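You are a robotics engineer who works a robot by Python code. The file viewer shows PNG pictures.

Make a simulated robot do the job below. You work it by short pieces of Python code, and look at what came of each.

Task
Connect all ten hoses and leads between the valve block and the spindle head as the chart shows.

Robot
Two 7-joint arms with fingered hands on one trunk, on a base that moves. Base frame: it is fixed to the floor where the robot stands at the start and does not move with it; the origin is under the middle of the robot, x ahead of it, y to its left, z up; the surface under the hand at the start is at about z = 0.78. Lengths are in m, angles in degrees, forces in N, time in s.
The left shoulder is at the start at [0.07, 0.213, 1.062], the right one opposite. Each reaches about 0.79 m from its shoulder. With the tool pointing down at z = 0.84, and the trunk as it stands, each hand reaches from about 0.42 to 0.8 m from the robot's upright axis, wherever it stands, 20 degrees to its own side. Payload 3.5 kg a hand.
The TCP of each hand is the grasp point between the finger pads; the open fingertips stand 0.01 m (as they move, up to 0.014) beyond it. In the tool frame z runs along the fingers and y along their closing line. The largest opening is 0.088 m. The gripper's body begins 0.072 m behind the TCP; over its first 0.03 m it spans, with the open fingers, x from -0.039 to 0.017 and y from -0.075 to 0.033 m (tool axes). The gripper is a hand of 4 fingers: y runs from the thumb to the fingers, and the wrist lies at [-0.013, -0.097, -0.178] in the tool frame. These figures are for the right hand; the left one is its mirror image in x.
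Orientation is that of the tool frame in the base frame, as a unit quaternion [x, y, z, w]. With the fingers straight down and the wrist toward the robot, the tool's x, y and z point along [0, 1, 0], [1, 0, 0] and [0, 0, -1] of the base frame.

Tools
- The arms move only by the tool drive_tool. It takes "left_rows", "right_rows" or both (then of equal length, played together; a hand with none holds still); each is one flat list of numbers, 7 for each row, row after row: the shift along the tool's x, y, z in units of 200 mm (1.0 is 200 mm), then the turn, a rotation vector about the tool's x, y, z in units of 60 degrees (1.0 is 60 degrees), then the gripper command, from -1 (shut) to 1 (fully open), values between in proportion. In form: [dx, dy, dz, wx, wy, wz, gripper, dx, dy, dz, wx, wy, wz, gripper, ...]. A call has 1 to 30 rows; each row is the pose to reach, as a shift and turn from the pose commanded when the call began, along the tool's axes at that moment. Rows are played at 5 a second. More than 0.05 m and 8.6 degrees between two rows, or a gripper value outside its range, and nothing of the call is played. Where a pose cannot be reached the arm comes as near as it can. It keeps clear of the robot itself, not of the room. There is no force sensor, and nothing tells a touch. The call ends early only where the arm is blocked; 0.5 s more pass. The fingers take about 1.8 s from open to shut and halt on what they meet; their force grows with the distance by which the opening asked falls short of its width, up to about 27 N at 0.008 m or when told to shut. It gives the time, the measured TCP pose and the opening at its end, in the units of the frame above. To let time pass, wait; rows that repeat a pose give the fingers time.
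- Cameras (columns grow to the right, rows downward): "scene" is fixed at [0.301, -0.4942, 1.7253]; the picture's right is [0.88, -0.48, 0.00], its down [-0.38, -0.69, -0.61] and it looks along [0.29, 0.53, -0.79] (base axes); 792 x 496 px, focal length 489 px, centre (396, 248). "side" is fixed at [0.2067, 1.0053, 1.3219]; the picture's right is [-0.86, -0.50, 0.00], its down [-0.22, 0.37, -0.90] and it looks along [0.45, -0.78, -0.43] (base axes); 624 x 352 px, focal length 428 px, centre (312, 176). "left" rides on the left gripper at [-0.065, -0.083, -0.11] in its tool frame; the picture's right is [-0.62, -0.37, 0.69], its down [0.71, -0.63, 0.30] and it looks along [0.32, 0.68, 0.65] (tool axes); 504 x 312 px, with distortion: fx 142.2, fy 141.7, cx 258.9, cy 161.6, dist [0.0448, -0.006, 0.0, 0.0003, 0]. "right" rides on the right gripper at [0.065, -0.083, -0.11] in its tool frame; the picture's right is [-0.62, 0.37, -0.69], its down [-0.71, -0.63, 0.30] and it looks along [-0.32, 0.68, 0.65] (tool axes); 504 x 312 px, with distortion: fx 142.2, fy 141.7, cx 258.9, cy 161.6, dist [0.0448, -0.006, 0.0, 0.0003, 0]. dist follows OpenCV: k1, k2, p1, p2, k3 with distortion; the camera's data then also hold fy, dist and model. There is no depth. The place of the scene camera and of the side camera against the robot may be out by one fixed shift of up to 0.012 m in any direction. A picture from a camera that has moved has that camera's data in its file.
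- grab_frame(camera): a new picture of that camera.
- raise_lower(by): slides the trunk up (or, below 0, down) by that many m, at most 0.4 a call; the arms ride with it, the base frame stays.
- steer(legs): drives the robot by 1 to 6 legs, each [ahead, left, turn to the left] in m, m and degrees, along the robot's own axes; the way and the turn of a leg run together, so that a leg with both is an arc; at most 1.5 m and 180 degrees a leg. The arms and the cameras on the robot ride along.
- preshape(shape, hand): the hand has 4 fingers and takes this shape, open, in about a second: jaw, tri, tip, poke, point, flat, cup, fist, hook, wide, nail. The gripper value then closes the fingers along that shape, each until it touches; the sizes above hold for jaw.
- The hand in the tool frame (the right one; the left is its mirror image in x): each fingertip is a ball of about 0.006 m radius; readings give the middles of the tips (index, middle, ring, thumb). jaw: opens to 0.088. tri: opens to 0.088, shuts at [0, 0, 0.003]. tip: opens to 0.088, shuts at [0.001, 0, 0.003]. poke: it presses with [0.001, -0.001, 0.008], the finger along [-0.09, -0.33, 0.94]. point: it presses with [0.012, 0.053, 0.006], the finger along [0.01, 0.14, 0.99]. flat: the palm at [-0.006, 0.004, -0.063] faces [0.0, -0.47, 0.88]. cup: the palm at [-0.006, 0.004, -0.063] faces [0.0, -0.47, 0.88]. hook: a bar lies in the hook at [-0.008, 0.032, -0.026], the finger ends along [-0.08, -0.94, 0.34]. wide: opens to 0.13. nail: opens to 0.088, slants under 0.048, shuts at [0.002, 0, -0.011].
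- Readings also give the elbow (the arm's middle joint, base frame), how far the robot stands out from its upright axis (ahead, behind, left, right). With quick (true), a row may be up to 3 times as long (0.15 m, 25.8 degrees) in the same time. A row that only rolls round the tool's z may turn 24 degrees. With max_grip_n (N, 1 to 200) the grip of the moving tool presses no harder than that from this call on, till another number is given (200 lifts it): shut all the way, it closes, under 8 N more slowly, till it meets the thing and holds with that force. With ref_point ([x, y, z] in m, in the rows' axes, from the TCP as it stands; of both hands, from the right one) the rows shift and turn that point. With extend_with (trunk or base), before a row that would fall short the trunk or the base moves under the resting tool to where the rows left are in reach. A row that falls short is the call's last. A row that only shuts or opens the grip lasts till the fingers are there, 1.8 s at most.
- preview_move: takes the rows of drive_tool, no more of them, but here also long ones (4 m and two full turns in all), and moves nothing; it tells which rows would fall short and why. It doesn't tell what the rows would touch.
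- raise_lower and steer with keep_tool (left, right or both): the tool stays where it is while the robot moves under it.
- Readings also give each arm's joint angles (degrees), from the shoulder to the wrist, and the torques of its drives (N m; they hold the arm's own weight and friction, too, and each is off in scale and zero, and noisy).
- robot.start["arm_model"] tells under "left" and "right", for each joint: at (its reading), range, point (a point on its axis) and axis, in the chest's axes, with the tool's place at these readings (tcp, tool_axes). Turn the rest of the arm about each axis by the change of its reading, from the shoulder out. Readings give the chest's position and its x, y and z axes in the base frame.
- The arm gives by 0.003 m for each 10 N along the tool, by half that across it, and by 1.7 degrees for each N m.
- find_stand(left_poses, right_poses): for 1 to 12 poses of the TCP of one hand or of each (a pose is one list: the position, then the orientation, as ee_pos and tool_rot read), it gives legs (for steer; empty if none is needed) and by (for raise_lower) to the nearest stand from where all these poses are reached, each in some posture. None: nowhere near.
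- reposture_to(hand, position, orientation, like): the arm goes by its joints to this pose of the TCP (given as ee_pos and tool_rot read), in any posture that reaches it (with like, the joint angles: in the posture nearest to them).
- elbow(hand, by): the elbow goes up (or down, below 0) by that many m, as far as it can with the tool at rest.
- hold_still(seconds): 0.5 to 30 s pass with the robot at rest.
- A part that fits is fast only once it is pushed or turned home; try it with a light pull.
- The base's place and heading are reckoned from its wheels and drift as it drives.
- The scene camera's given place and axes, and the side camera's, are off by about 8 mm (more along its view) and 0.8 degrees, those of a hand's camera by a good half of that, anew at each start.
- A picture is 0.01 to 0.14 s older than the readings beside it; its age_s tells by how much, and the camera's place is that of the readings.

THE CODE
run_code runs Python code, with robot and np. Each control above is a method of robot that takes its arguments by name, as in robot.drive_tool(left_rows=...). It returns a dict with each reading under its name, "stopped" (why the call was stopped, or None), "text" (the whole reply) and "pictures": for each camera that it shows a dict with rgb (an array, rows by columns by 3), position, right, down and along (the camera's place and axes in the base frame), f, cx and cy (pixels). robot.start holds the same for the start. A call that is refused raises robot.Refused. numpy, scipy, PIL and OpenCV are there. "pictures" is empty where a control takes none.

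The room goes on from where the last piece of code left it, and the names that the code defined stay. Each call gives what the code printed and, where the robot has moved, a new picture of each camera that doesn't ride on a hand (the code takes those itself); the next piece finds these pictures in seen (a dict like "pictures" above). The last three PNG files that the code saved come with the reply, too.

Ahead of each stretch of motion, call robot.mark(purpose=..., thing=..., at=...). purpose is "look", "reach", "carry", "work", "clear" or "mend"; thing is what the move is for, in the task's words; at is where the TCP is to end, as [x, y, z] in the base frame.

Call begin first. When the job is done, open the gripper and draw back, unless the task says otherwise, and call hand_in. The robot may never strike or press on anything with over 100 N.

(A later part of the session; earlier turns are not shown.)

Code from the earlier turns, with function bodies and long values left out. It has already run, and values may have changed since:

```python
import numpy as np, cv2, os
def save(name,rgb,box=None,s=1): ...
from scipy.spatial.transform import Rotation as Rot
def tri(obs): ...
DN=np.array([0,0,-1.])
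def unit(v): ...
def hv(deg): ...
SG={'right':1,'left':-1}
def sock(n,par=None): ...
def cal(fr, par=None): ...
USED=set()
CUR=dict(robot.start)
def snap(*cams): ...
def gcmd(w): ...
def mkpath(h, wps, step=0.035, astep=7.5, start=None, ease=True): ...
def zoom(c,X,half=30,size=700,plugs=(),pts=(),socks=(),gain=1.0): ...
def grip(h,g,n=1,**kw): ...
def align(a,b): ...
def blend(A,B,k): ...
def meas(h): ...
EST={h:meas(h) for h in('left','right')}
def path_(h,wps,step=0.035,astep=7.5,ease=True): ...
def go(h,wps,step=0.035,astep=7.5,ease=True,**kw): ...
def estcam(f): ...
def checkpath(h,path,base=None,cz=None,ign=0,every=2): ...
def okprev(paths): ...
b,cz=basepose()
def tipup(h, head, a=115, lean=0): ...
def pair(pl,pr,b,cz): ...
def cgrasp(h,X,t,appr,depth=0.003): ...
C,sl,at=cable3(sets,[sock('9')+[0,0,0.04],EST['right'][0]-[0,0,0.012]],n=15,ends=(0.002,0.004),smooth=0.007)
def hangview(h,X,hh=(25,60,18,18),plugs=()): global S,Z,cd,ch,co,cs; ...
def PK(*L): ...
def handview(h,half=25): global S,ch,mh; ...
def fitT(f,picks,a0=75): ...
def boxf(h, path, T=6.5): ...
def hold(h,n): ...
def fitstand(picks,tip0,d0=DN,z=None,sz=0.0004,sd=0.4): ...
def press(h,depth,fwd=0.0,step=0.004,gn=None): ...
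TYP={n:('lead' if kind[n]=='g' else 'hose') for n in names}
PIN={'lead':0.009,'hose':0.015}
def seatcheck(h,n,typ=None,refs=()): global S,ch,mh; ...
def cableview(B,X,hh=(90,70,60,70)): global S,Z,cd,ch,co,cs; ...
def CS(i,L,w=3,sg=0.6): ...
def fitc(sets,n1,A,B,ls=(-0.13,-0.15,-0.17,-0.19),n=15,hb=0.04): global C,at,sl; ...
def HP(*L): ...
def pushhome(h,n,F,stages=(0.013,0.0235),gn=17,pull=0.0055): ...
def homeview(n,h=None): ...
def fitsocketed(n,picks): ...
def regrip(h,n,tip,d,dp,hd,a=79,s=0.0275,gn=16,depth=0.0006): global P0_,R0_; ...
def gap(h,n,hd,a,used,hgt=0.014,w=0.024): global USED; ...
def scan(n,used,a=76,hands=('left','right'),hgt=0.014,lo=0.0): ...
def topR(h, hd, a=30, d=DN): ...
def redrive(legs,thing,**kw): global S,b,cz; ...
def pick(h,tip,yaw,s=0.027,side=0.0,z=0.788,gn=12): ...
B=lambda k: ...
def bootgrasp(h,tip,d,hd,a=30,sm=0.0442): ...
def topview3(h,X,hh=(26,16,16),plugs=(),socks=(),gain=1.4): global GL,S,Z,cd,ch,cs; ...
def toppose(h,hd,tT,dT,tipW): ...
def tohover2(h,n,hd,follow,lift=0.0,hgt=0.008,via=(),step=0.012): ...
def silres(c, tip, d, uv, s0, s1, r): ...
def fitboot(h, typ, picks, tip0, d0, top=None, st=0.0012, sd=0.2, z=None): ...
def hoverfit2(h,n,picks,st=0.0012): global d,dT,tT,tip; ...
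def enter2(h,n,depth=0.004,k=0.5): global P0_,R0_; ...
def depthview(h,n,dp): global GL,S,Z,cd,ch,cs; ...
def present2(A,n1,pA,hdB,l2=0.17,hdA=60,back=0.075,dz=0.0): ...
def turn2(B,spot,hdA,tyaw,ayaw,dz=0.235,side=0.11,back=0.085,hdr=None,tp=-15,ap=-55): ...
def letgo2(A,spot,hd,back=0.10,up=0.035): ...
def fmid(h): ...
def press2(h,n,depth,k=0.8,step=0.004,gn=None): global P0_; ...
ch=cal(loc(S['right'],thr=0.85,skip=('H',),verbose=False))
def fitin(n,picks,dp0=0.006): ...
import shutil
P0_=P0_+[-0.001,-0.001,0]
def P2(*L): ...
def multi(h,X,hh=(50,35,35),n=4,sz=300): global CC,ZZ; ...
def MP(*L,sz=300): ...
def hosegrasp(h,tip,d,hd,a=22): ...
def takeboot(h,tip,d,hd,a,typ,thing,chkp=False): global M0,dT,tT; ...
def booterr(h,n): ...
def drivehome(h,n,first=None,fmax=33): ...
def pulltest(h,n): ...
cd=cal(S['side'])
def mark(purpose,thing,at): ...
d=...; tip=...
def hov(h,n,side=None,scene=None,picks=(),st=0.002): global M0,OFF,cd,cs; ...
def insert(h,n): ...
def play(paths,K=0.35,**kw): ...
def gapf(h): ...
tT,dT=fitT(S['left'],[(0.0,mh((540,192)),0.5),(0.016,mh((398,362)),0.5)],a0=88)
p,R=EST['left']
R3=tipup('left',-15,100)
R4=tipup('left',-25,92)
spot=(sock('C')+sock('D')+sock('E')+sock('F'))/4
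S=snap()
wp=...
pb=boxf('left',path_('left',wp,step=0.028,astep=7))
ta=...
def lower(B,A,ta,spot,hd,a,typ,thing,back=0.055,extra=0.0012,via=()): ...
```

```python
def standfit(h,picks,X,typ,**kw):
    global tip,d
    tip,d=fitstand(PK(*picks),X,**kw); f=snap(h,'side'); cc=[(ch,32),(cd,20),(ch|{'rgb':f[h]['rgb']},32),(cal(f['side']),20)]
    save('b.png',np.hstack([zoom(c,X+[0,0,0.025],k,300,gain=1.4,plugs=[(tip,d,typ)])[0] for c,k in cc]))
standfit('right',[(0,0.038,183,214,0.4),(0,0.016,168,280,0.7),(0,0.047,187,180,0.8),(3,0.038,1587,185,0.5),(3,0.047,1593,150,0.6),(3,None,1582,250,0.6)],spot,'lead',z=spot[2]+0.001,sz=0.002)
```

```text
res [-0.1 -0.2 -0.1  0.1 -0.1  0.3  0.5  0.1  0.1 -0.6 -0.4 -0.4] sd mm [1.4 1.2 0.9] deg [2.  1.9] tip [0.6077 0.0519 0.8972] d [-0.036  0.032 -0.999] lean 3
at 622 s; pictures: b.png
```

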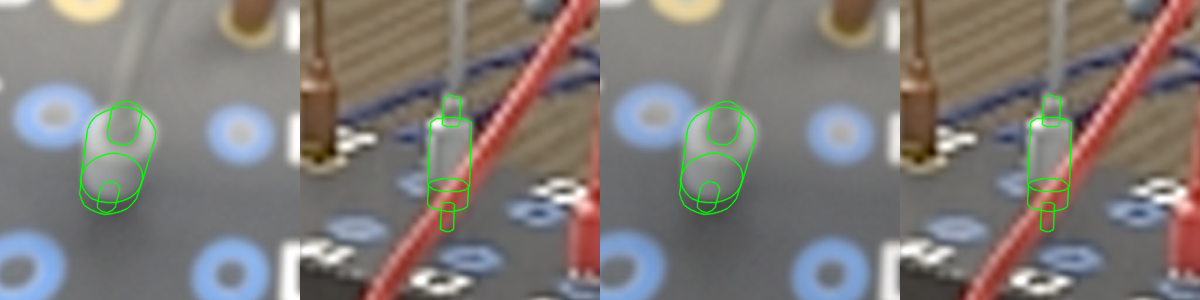

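```python
takeboot('right',tip,d,55,22,'lead','boot of the grey plug'); shutil.copy('a.png','b.png'); print(gapf('right'),gapf('left'))
if 10.5<gapf('right')<16: tohover2('right','G',55,np.array([0.05,0.035,-0.04]),lift=0.009)
```

```text
right at [0.6079 0.05   0.947 ] err mm [-0.9  0.6  0.2] deg [-0.1  0.2  0. ] open 0.0185 q [140   5  57 114  61   2  56] t 623.6
right open 0.0 tips [[0.0084, 0.0018, 0.0033], [0.0001, -0.009, 0.003]] t 625.1
[[0.0084, 0.0018, 0.0033], [-0.0073, 0.0027, 0.0029], [-0.0202, -0.0059, -0.0465], [0.0001, -0.009, 0.003]]
loc right ['6', '8', 'B', 'C', 'D', 'E', 'G'] shift mm [ 0.1 -0.2  0.3] deg [-0.04  0.04  0.11] rms px 0.14
11.2 21.6
right at [0.6769 0.0633 0.9546] err mm [-1.1  0.8  0.5] deg [0.1 0.1 0. ] open 0.0 q [135   0  53  96  58   0  44] t 628.1
left at [0.6531 0.0797 1.4141] err mm [-1.5 -1.1  0.5] deg [-0.   0.1  0.1] open 0.005 q [142  30  92  79  44   0  35] t 628.1
loc right ['8', 'E', 'F', 'G'] shift mm [0.5 0.1 0.5] deg [-0.01 -0.02  0.01] rms px 0.09
[[0.0082, 0.0037, 0.0043], [-0.0067, 0.0015, 0.0011], [-0.0211, -0.0042, -0.0533], [0.0, -0.0059, 0.0024]]
at 628 s; pictures: scene, side, b.png, a.png
```

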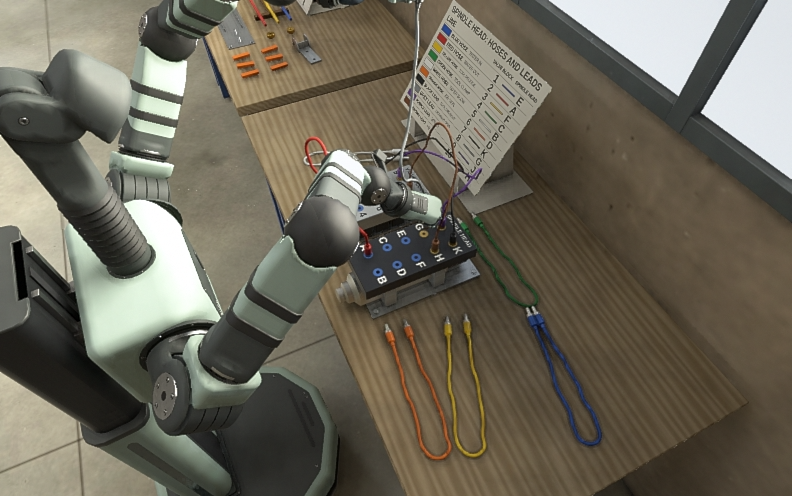

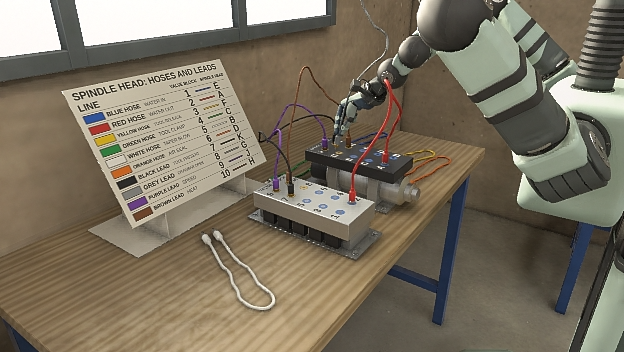

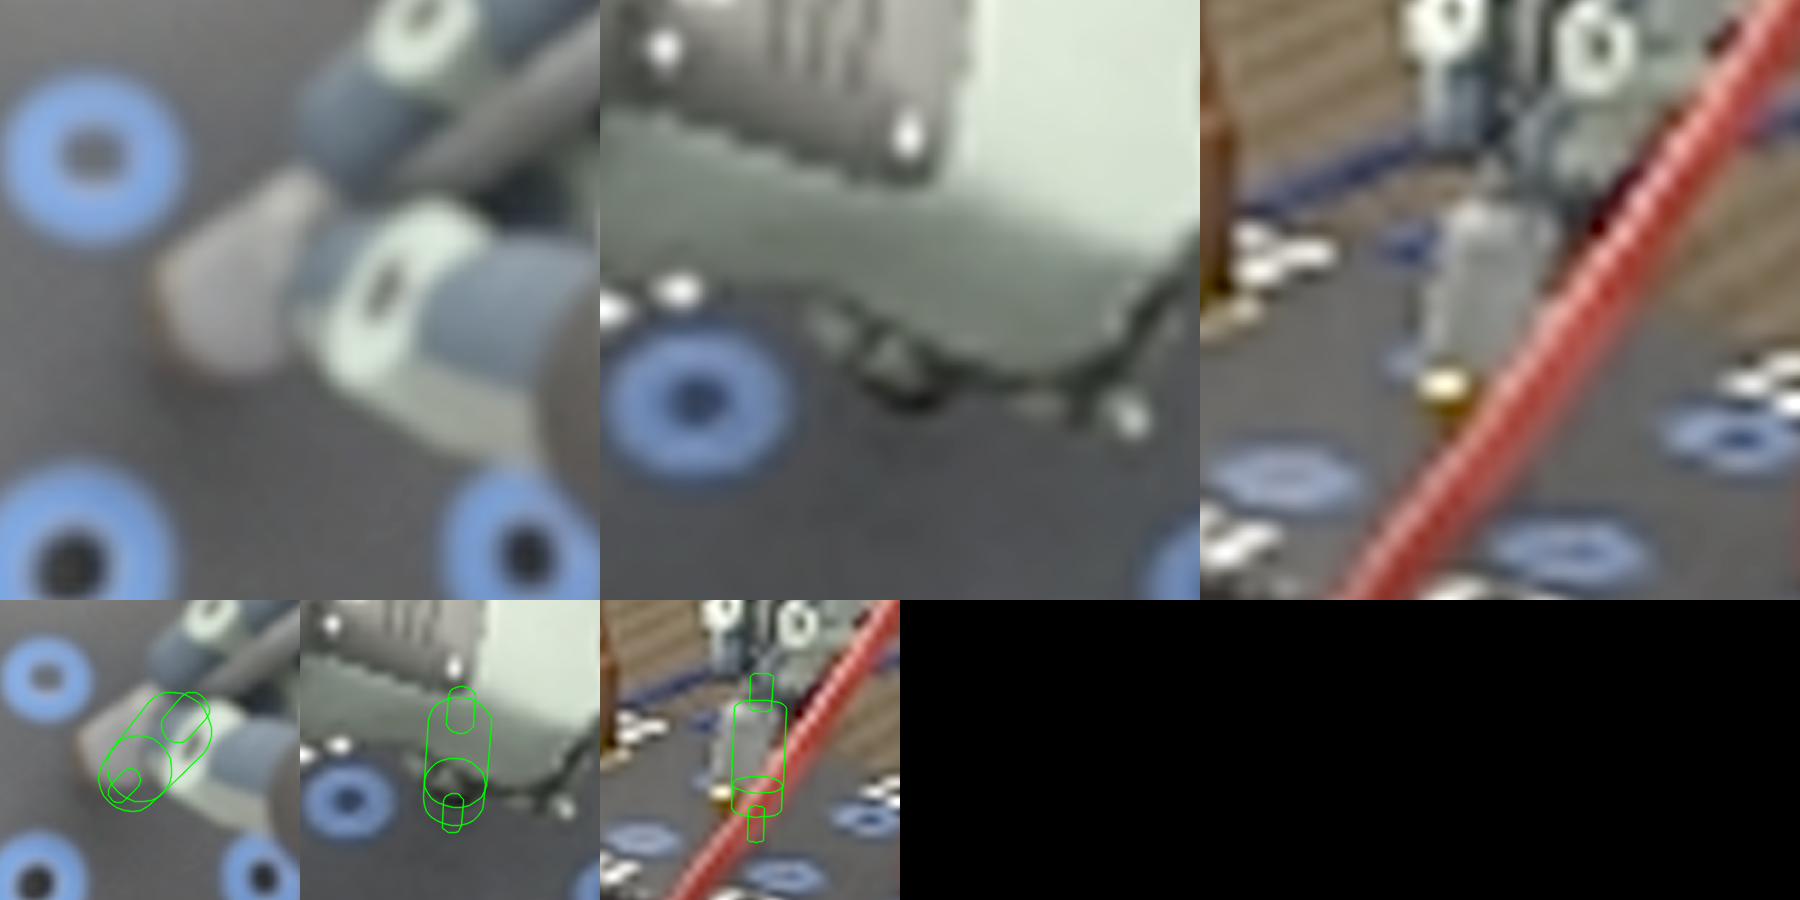

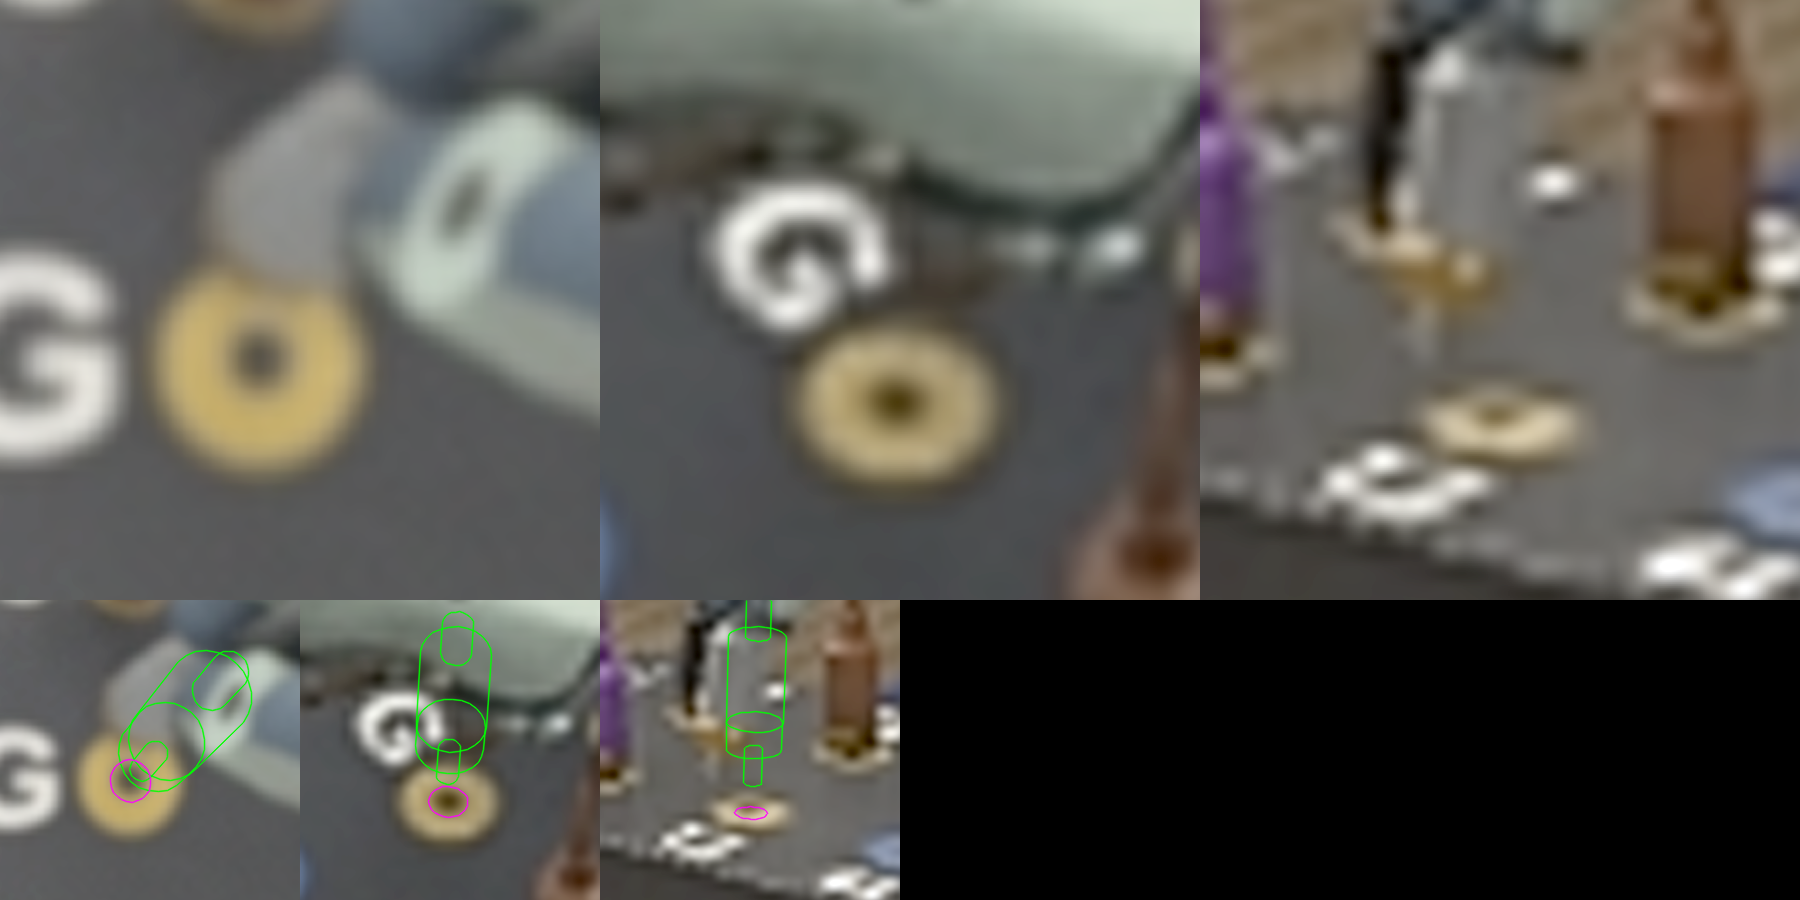

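```python
hov('right','G',side=(1502,422),scene=(897,402),picks=[(0,'s',215,185,0.5),(0,'s',290,105,0.5),(0,'s',345,68,0.5),(0,'s',240,265,0.7),(0,'s',310,288,0.7),(2,'s',1415,100,0.6),(2,'s',1398,205,0.6),(2,'s',1505,250,0.7),(2,0.0125,1440,272,0.6),(2,0.0,1420,355,0.7),(2,0.038,1478,70,0.9),(1,0.0,930,305,1.5)],st=0.004)
p,R=EST['right']; T=p+np.array(CUR['right_fingertips'])[[0,1,3]]@R.T; e=T-tip; print('s',-e@d*1000,'r',np.linalg.norm(e-np.outer(e@d,d),axis=1)*1000)
```

```text
res [ 0.5  0.3 -0.3  0.  -0.   0.3 -0.2 -0.2  0.2  0.1 -0.1  0.   0.2 -0.4  0.3  0.4  0.1  0.2  0.5 -0.5] sd mm [1.3 1.4 1.2] deg [4.3 2.8] d [ 0.132  0.073 -0.989]
offset mm [8.3 5.  8.1] tipT [-9.9  4.1 50.1] dT [-0.25  0.07  0.97]
s [48.7952 48.3779 49.2582] r [6.8368 9.0174 7.1196]
at 628 s; pictures: a.png, c.png
```

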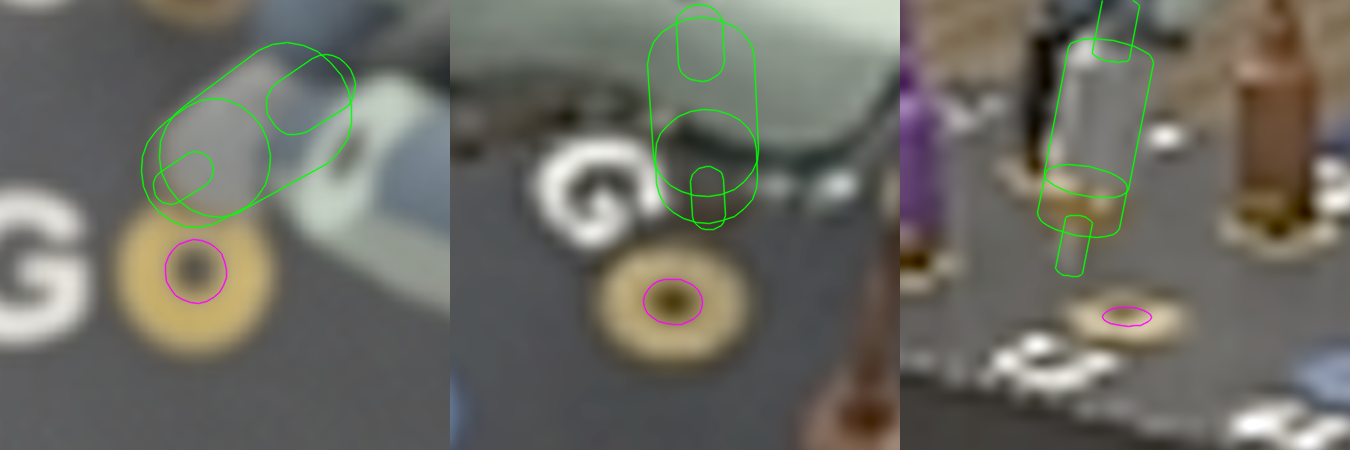

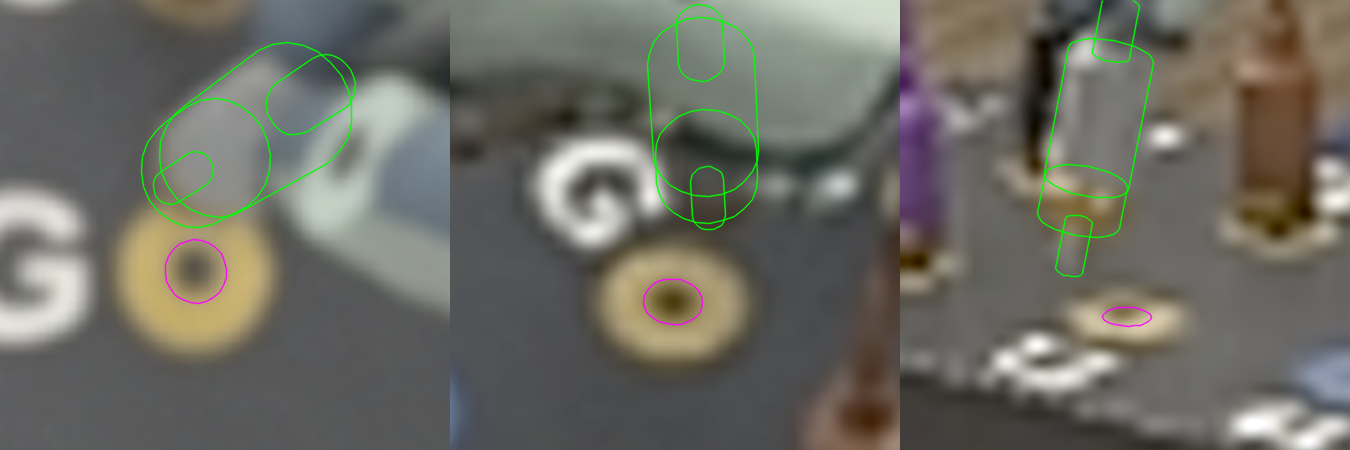

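```python
def rehover(h,n,hgt=0.005,k=0.8):
    p,R=EST[h]; R2=Rot.from_rotvec(k*Rot.from_matrix(align(R@dT,DN)).as_rotvec()).as_matrix()@R; p2=sock(n)+[0,0,hgt]-R2@tT
    mark('carry','plug to socket '+n,p2); go(h,[(p2,R2,None)],step=0.005,astep=3); p,R=EST[h]
    topview3(h,sock(n)+[0,0,0.016],hh=(22,14,14),plugs=[(p+R@tT,R@dT,TYP[n])],socks=[n]); print(CUR[h+'_fingertips'])
rehover('right','G')
```

```text
right at [0.6739 0.0623 0.9526] err mm [-1.1  1.4  0.1] deg [-0.2  0.3  0.1] open 0.0 q [135  -3  52  89  60  -9  38] t 629.3
loc right ['8', 'D', 'E', 'F'] shift mm [-0.3  0.2  0.1] deg [-0.01  0.02  0.02] rms px 0.04
[[0.0082, 0.0037, 0.0043], [-0.0067, 0.0015, 0.0011], [-0.0211, -0.0042, -0.0533], [0.0, -0.0059, 0.0024]]
at 629 s; pictures: scene, side, a.png
```

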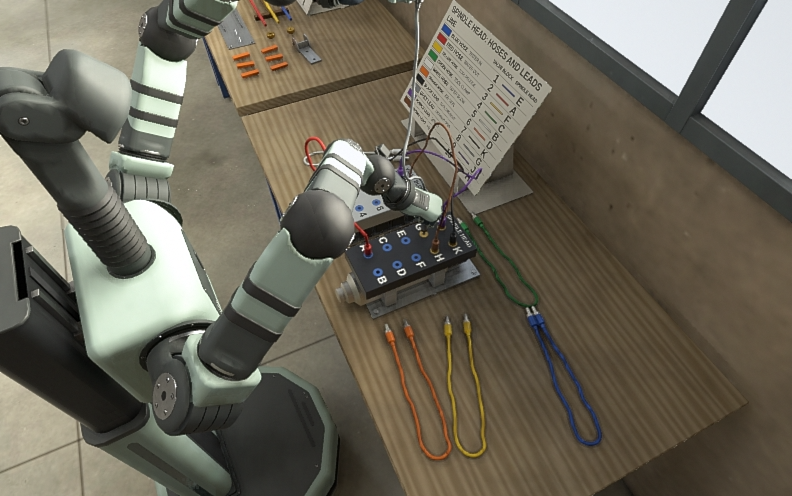

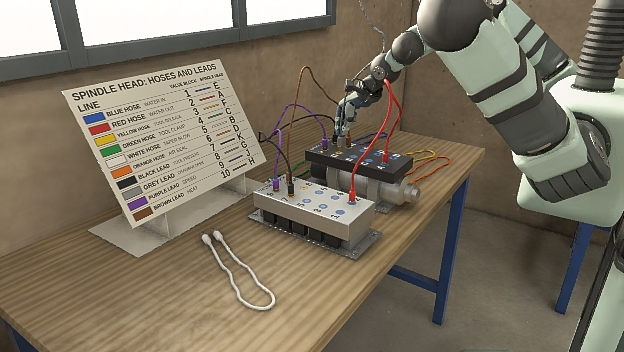

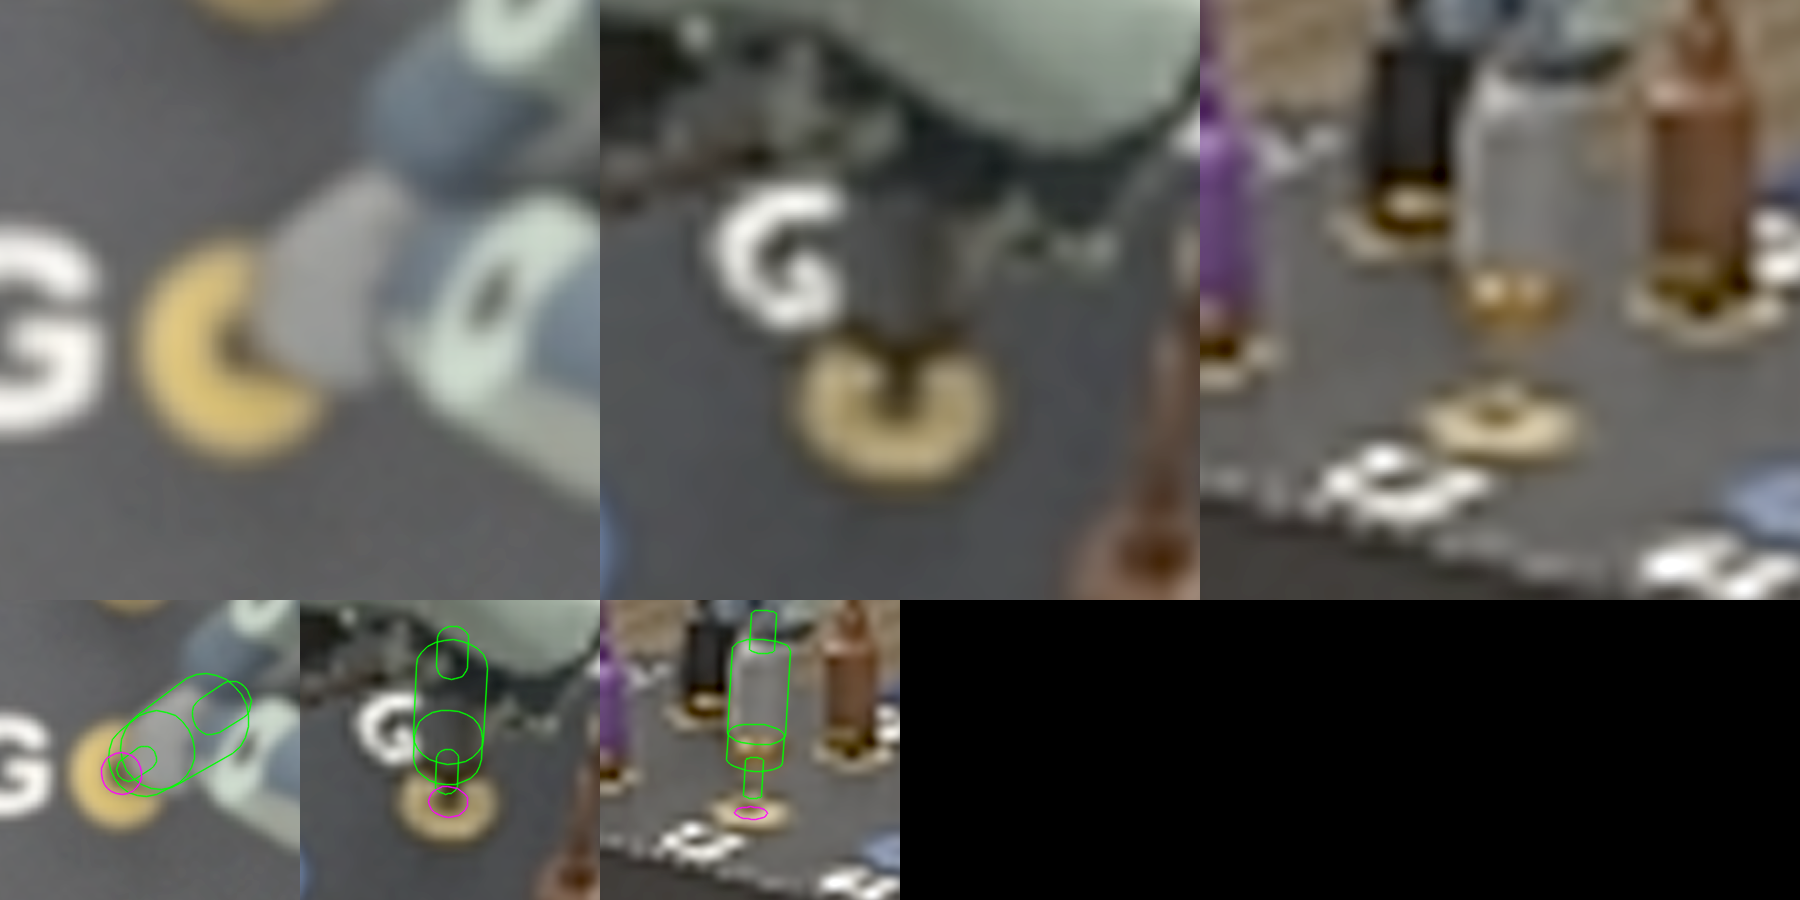

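```python
hov('right','G',side=(1502,422),scene=(897,405),picks=[(0,'s',262,245,0.5),(0,'s',320,195,0.5),(0,'s',255,320,0.5),(0,'s',300,378,0.5),(0,'s',350,392,0.5),(2,'s',1470,130,0.6),(2,'s',1462,240,0.6),(2,'s',1580,130,0.8),(2,0.0125,1513,295,0.6),(2,0.038,1530,95,0.9),(1,0.0,902,372,0.8),(1,0.016,902,290,1.0)],st=0.003)
insert('right','G')
```

```text
res [-0.   0.2 -0.   0.   0.9  0.7 -0.6 -0.1  1.6 -0.3  0.  -0.1  0.4 -0.4 -0.3  0.1 -0.4  0.7 -0.3 -0.4] sd mm [0.9 1.1 1.1] deg [3.5 2.6] d [ 0.018 -0.032 -0.999]
offset mm [-1.1 -0.8  5. ] tipT [-11.2   4.7  49.8] dT [-0.28  0.09  0.95]
right at [0.6757 0.0611 0.9446] err mm [-0.4 -0.   3. ] deg [-0.  -0.5  0. ] open 0.0 q [133  -2  52  90  59  -8  39] t 630.1
force [ 0.1  0.5 -3.9] [[8.2, 3.7, 4.3], [-6.5, 0.1, 1.1], [0.0, -5.9, 2.4]]
loc right ['8', 'E', 'F'] shift mm [ 1.2 -0.3  2.7] deg [-0.   -0.05 -0.06] rms px 0.05
[-0.403  -0.1269 -3.0073]
cmd 12 force [-0.5  0.3 -8.1] depth [ 0.1 -0.2  6.8] open 0.0 [[8.2, 3.7, 4.3], [-7.6, 1.1, 2.2], [0.2, -5.5, 2.5]] t 631.3
   boot off / tip depth mm [ 0.5 -0.1 -7.2]
cmd 20 force [ -0.7  -0.  -14.8] depth [ 0.1 -0.1 11.8] open 0.0 [[7.8, 4.1, 2.6], [-8.2, 0.1, 1.4], [-0.4, -4.7, 1.5]] t 632.0
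   boot off / tip depth mm [ -0.1  -1.  -11.2]
cmd 27 force [  0.1  -1.2 -15.6] depth [-0.8 -0.7 17.3] open 0.0 [[7.1, 3.2, 2.6], [-7.9, -1.5, -0.8], [0.6, -5.6, 1.0]] t 632.9
   boot off / tip depth mm [ -0.    1.2 -15.8]
cmd 34 force [  1.2  -2.9 -26.3] depth [-0.2 -0.6 17.6] open 0.0 [[7.1, 3.2, 2.6], [-8.3, -3.4, -0.1], [1.0, -5.0, 1.5]] t 633.8
   boot off / tip depth mm [ -0.4   0.4 -16.5]
bottomed
at 634 s; pictures: scene, side, c.png, a.png
```

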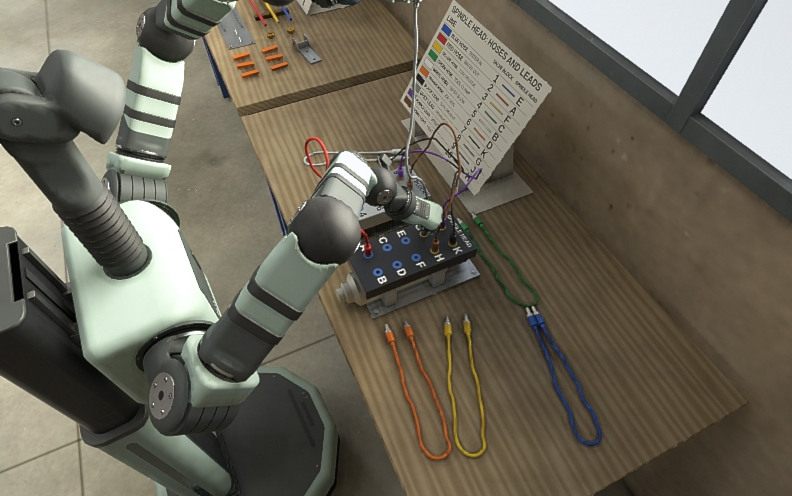

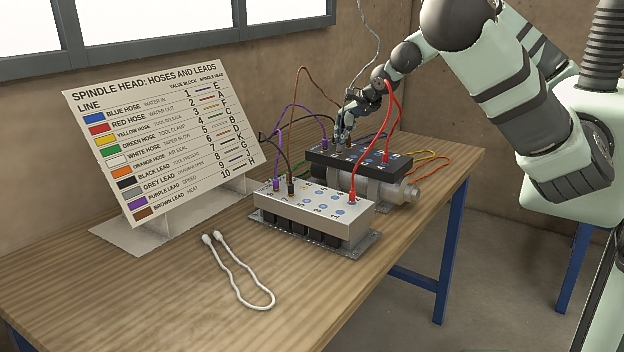

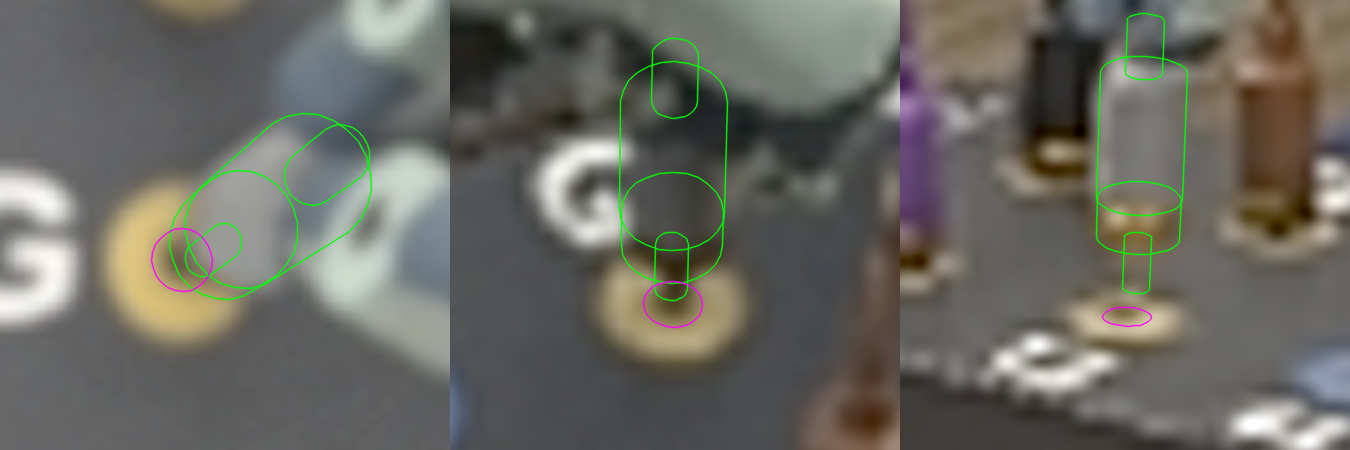

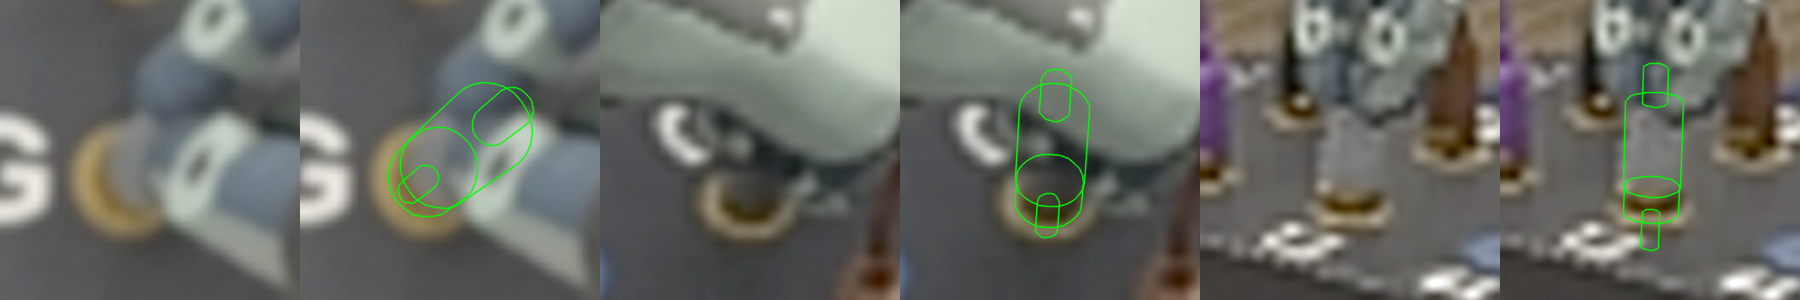

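```python
def pulltest(h,n,back=0.0055):
    dep=(P0_-meas(h)[0])[2]; F,dep=press(h,dep-back-0.001,step=0.008); print(booterr(h,n)*1000); depthview(h,n,PIN[TYP[n]])
pulltest('right','G'); print(gapf('left'))
f=snap('left'); p,R=EST['left']; save('b.png',zoom(estcam(f['left']),p+R@np.array([-0.007,0,0.004]),25,500,gain=1.5)[0])
```

```text
cmd 11 force [-0.5 -2.6  6.4] depth [ 1.1 -0.4 13.2] open 0.0 [[8.1, 3.9, 2.6], [-7.6, -0.9, 1.0], [1.0, -3.9, 0.9]] t 635.2
[ -0.4182  -0.2612 -12.0263]
21.6
at 635 s; pictures: scene, side, a.png, b.png
```

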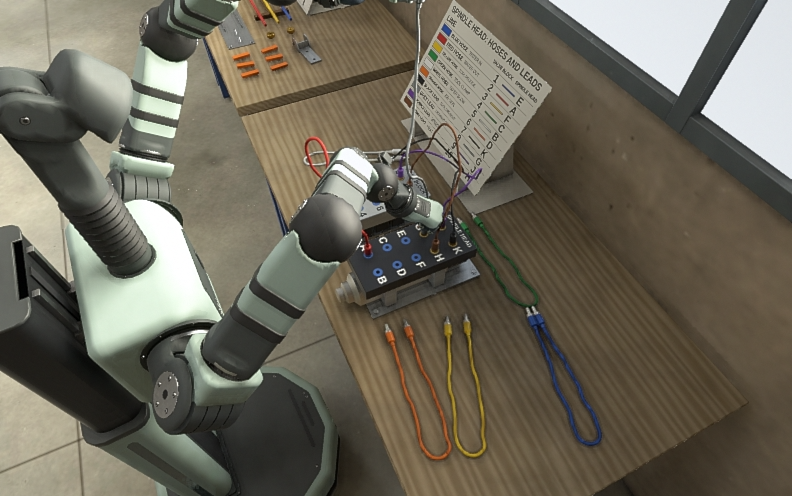

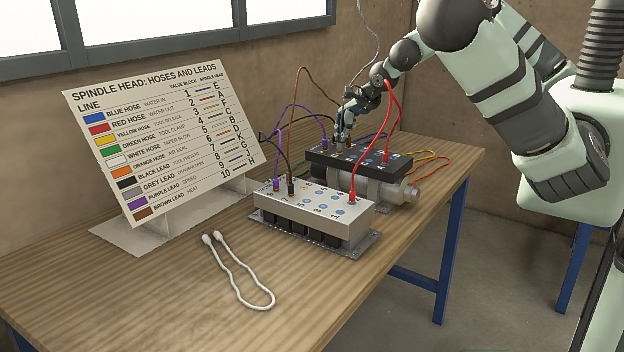

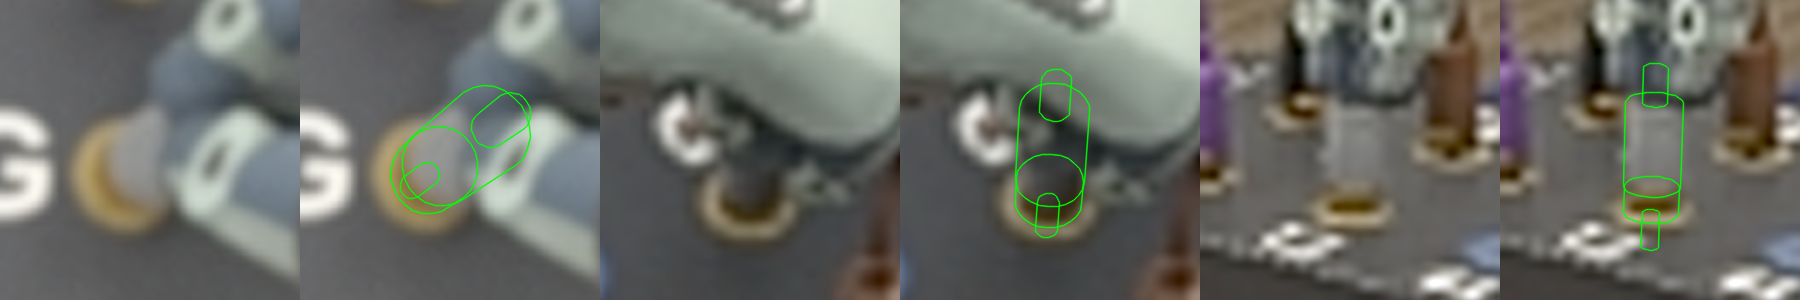

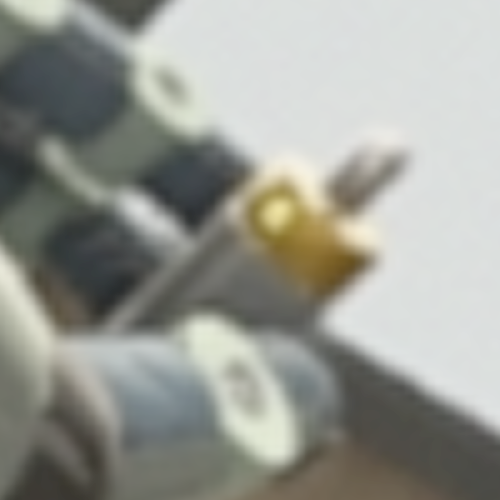

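```python
USED.add('G'); mark('clear','grey plug in socket G',EST['right'][0]+[-0.02,-0.03,0.02]); grip('right',gcmd(0.022))
P,X,pre=present2('left','G',sock('G')+[-0.015,0.265,0.435],55,l2=0.215,back=0.085)
if okprev(P):
    mark('reach','grey lead',pre); play(P); print(gapf('left'))
```

```text
right open 0.0227 tips [[0.0073, 0.0166, 0.0025], [0.0003, -0.0172, 0.0031]] t 636.4
right rows 14 min margin 20 ikerr 0.000 closest -0.011 ('ringA', 'H', 0)
left rows 14 min margin 29 ikerr 0.000 closest 0.266 ('ringA', 'chart', 13)
0 [0.654 0.08  1.414] [0.671 0.053 0.94 ] d 0.475 L m29 e0.000 R m21 e0.000 gap 0.191 flange/j5
5 [0.656 0.153 1.403] [0.616 0.053 1.041] d 0.378 L m30 e0.000 R m22 e0.000 gap 0.213 flange/cam
10 [0.662 0.291 1.354] [0.61  0.127 1.144] d 0.271 L m32 e0.000 R m24 e0.000 gap 0.212 th1/cam
13 [0.664 0.328 1.331] [0.627 0.177 1.169] d 0.225 L m34 e0.000 R m28 e0.000 gap 0.194 th/idx
left at [0.6646 0.3279 1.3313] err mm [ 1.  -0.5 -0.1] deg [-0.1 -0.2 -0.1] open 0.0054 q [139  65  88  95  43  -3  20] t 640.4
right at [0.6252 0.1767 1.1688] err mm [-2.2  0.   0.1] deg [-0.2  0.1  0.1] open 0.0436 q [149   9  68 111  48  30  58] t 640.4
21.0
at 640 s; pictures: scene, side
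```

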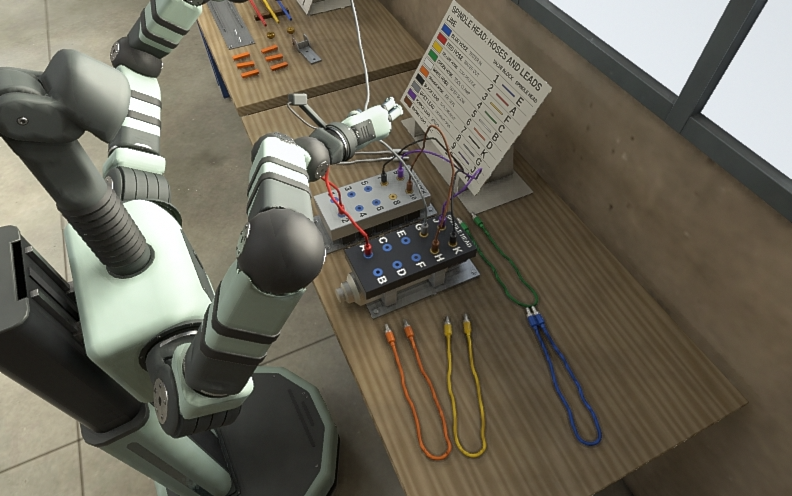

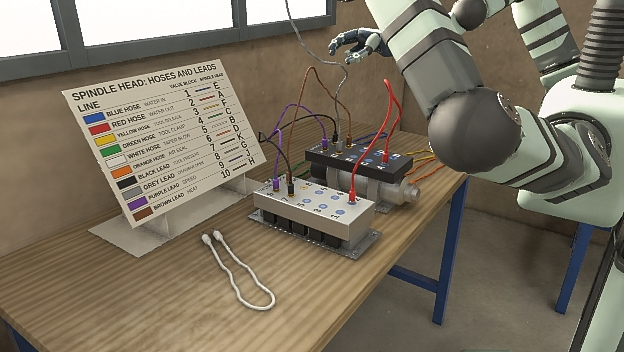

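```python
cableview('right',X,hh=(90,80,90,80))
```

```text
at 640 s; pictures: a.png
```

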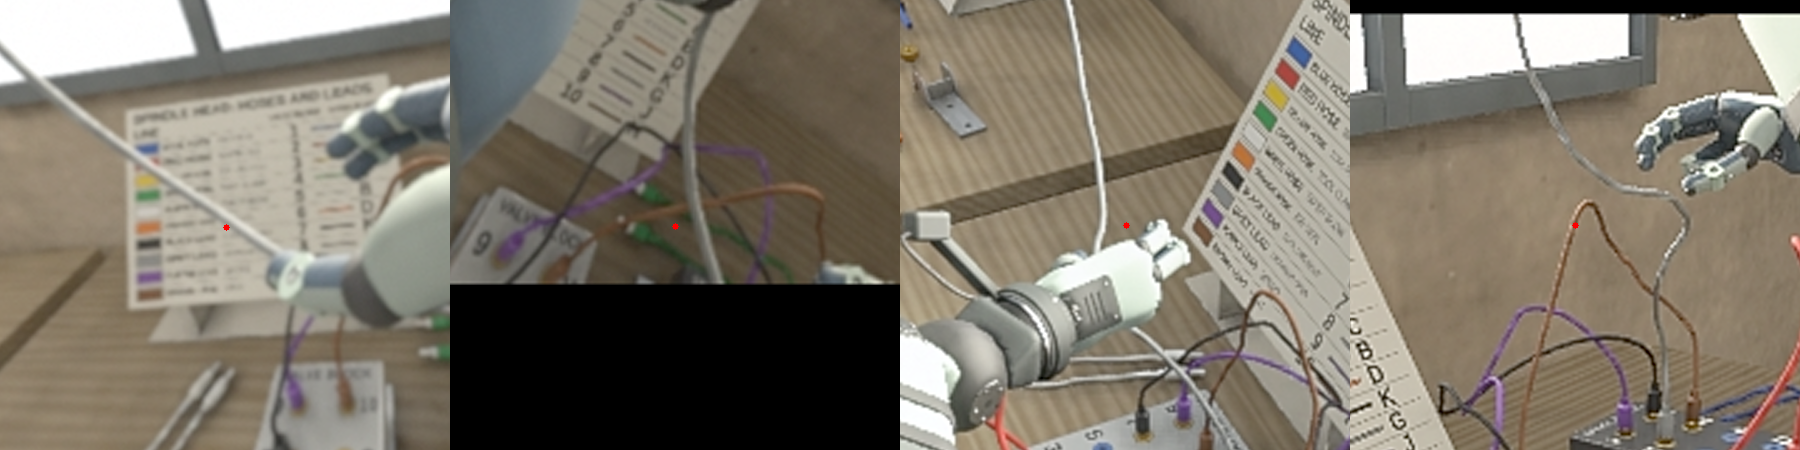

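```python
sets=[CS(0,[(10,55),(60,93),(120,140),(180,187),(230,224),(268,250)],3),
      CS(1,[(700,25),(692,90),(690,160),(698,220),(714,275)],3),
      CS(2,[(1072,20),(1082,70),(1092,120),(1101,180),(1102,230),(1140,330),(1170,360),(1200,395)],2),
      CS(3,[(1519,30),(1529,70),(1548,110),(1572,152),(1600,177),(1630,189),(1665,194),(1686,215),(1675,245),(1660,285),(1659,330),(1663,390)],2)]
fitc(sets,'G','left','right',ls=(-0.16,-0.18,-0.20,-0.22),n=13)
```

```text
cable res [ 1.2 -0.9  0.3 -0.7  1.5  0.8  0.4 -0.2  0.2  0.4 -0.3 -1.2 -0.6  0.1  0.3 -3.1  0.5  0.4 -0.4 -0.9  0.2 -0.6  0.3  0.3 -0.9 -1.9 -0.4  1.1  0.3 -0.2  0. ]
length 0.5008687407262924
-0.16 [0.6519 0.2498 1.1765] [0.32 0.73 0.6 ] tool [40.9 -6.1 65.8] [0.87 0.13 0.48] sd [ 0.5 -0.4 -0.7]
-0.18 [0.6437 0.2344 1.166 ] [0.48 0.77 0.42] tool [24.6 -9.6 54.2] [0.72 0.21 0.66] sd [ 0.6 -0.4 -0.5]
-0.2 [0.6332 0.2197 1.1596] [0.6  0.76 0.24] tool [ 12.3 -14.3  40.2] [0.56 0.28 0.78] sd [ 0.8 -0.3 -0.5]
-0.22 [0.6202 0.2034 1.1553] [0.57 0.79 0.22] tool [  1.1 -20.1  23.1] [0.56 0.23 0.8 ] sd [ 0.9 -0.4 -0.5]
at 640 s; pictures: a.png
```

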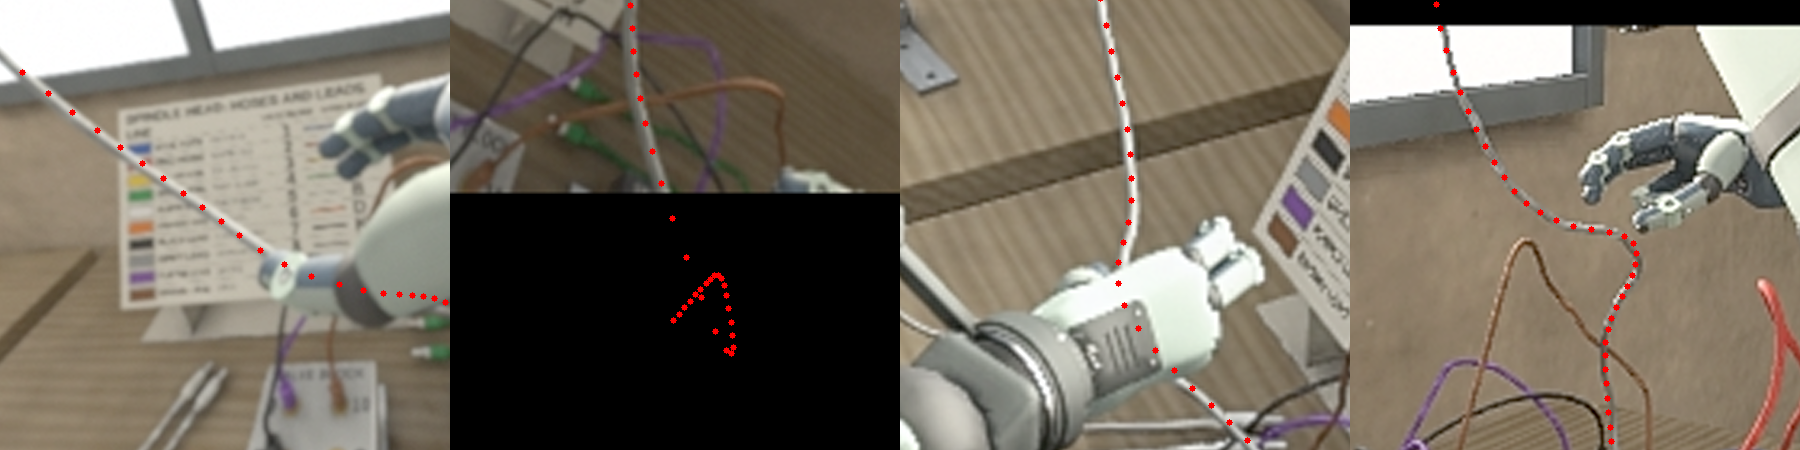

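```python
def takelead2(B,l,thing,mix=0.5,depth=0.004,gn=10):
    X=at(l)[0]; t=unit(at(l+0.012)[0]-at(l-0.012)[0]); R=EST[B][1]; t=unit((1-mix)*t+mix*SG[B]*R[:,0]); pgr,Rg=cgrasp(B,X,t,R[:,2],depth)
    pa=path_(B,[(pgr-0.025*Rg[:,2],Rg,gcmd(0.04)),(pgr,Rg,gcmd(0.026))],step=0.018); o='left' if B=='right' else 'right'; PP={B:(pgr,Rg),o:EST[o]}; print(pair(PP['left'],PP['right'],b,cz)[0])
    if not okprev({B:pa}): return
    mark('reach',thing,pgr); play({B:pa}); grip(B,-1,n=1,max_grip_n=gn); print(CUR[B+'_fingertips']); f=snap(B,'side')
    save('a.png',np.hstack([zoom(estcam(f[B]),X,45,450,gain=1.4)[0],zoom(cal(f['side']),X,30,450,gain=1.4)[0]]))
takelead2('right',-0.19,'grey lead')
spot=(sock('3')+sock('4')+sock('5')+sock('6'))/4
P,pH=turn2('right',spot,-90,145,55,dz=0.26,side=0.125,hdr=-75,tp=-20,ap=-50); print(pH,np.linalg.norm(pH-sock('G')-[0,0,0.038]),okprev(P))
```

```text
L m34 e0.000 R m10 e0.000 gap 0.096 th2/cam
right at [0.6381 0.2277 1.1616] err mm [-1.1  0.1 -0.1] deg [ 0.1 -0.1 -0.2] open 0.0278 q [151 -12  69  76  61  -8  46] t 642.4
right open 0.0 tips [[0.0093, 0.0034, 0.0034], [0.0, -0.0089, 0.0056]] t 644.1
[[0.0093, 0.0034, 0.0034], [-0.0067, 0.0044, 0.005], [-0.0212, -0.0059, -0.0476], [0.0, -0.0089, 0.0056]]
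0 [0.662 0.329 1.325] [0.64  0.228 1.16 ] d 0.194 L m34 e0.000 R m12 e0.000 gap 0.097 th2/cam
3 [0.65  0.333 1.277] [0.646 0.227 1.152] d 0.164 L m38 e0.000 R m18 e0.000 gap 0.107 th2/cam
6 [0.638 0.335 1.225] [0.652 0.226 1.143] d 0.137 L m28 e0.000 R m26 e0.000 gap 0.096 th/idx2
9 [0.625 0.335 1.173] [0.658 0.225 1.133] d 0.121 L m25 e0.000 R m32 e0.000 gap 0.087 mid/idx1
12 [0.614 0.335 1.121] [0.665 0.224 1.124] d 0.122 L m25 e0.000 R m34 e0.000 gap 0.082 idx/idx1
14 [0.609 0.335 1.1  ] [0.667 0.224 1.12 ] d 0.127 L m25 e0.000 R m34 e0.000 gap 0.085 idx/idx1
[0.6671 0.2241 1.1205] 0.24605242658720067 True
at 646 s; pictures: scene, side, a.png
```

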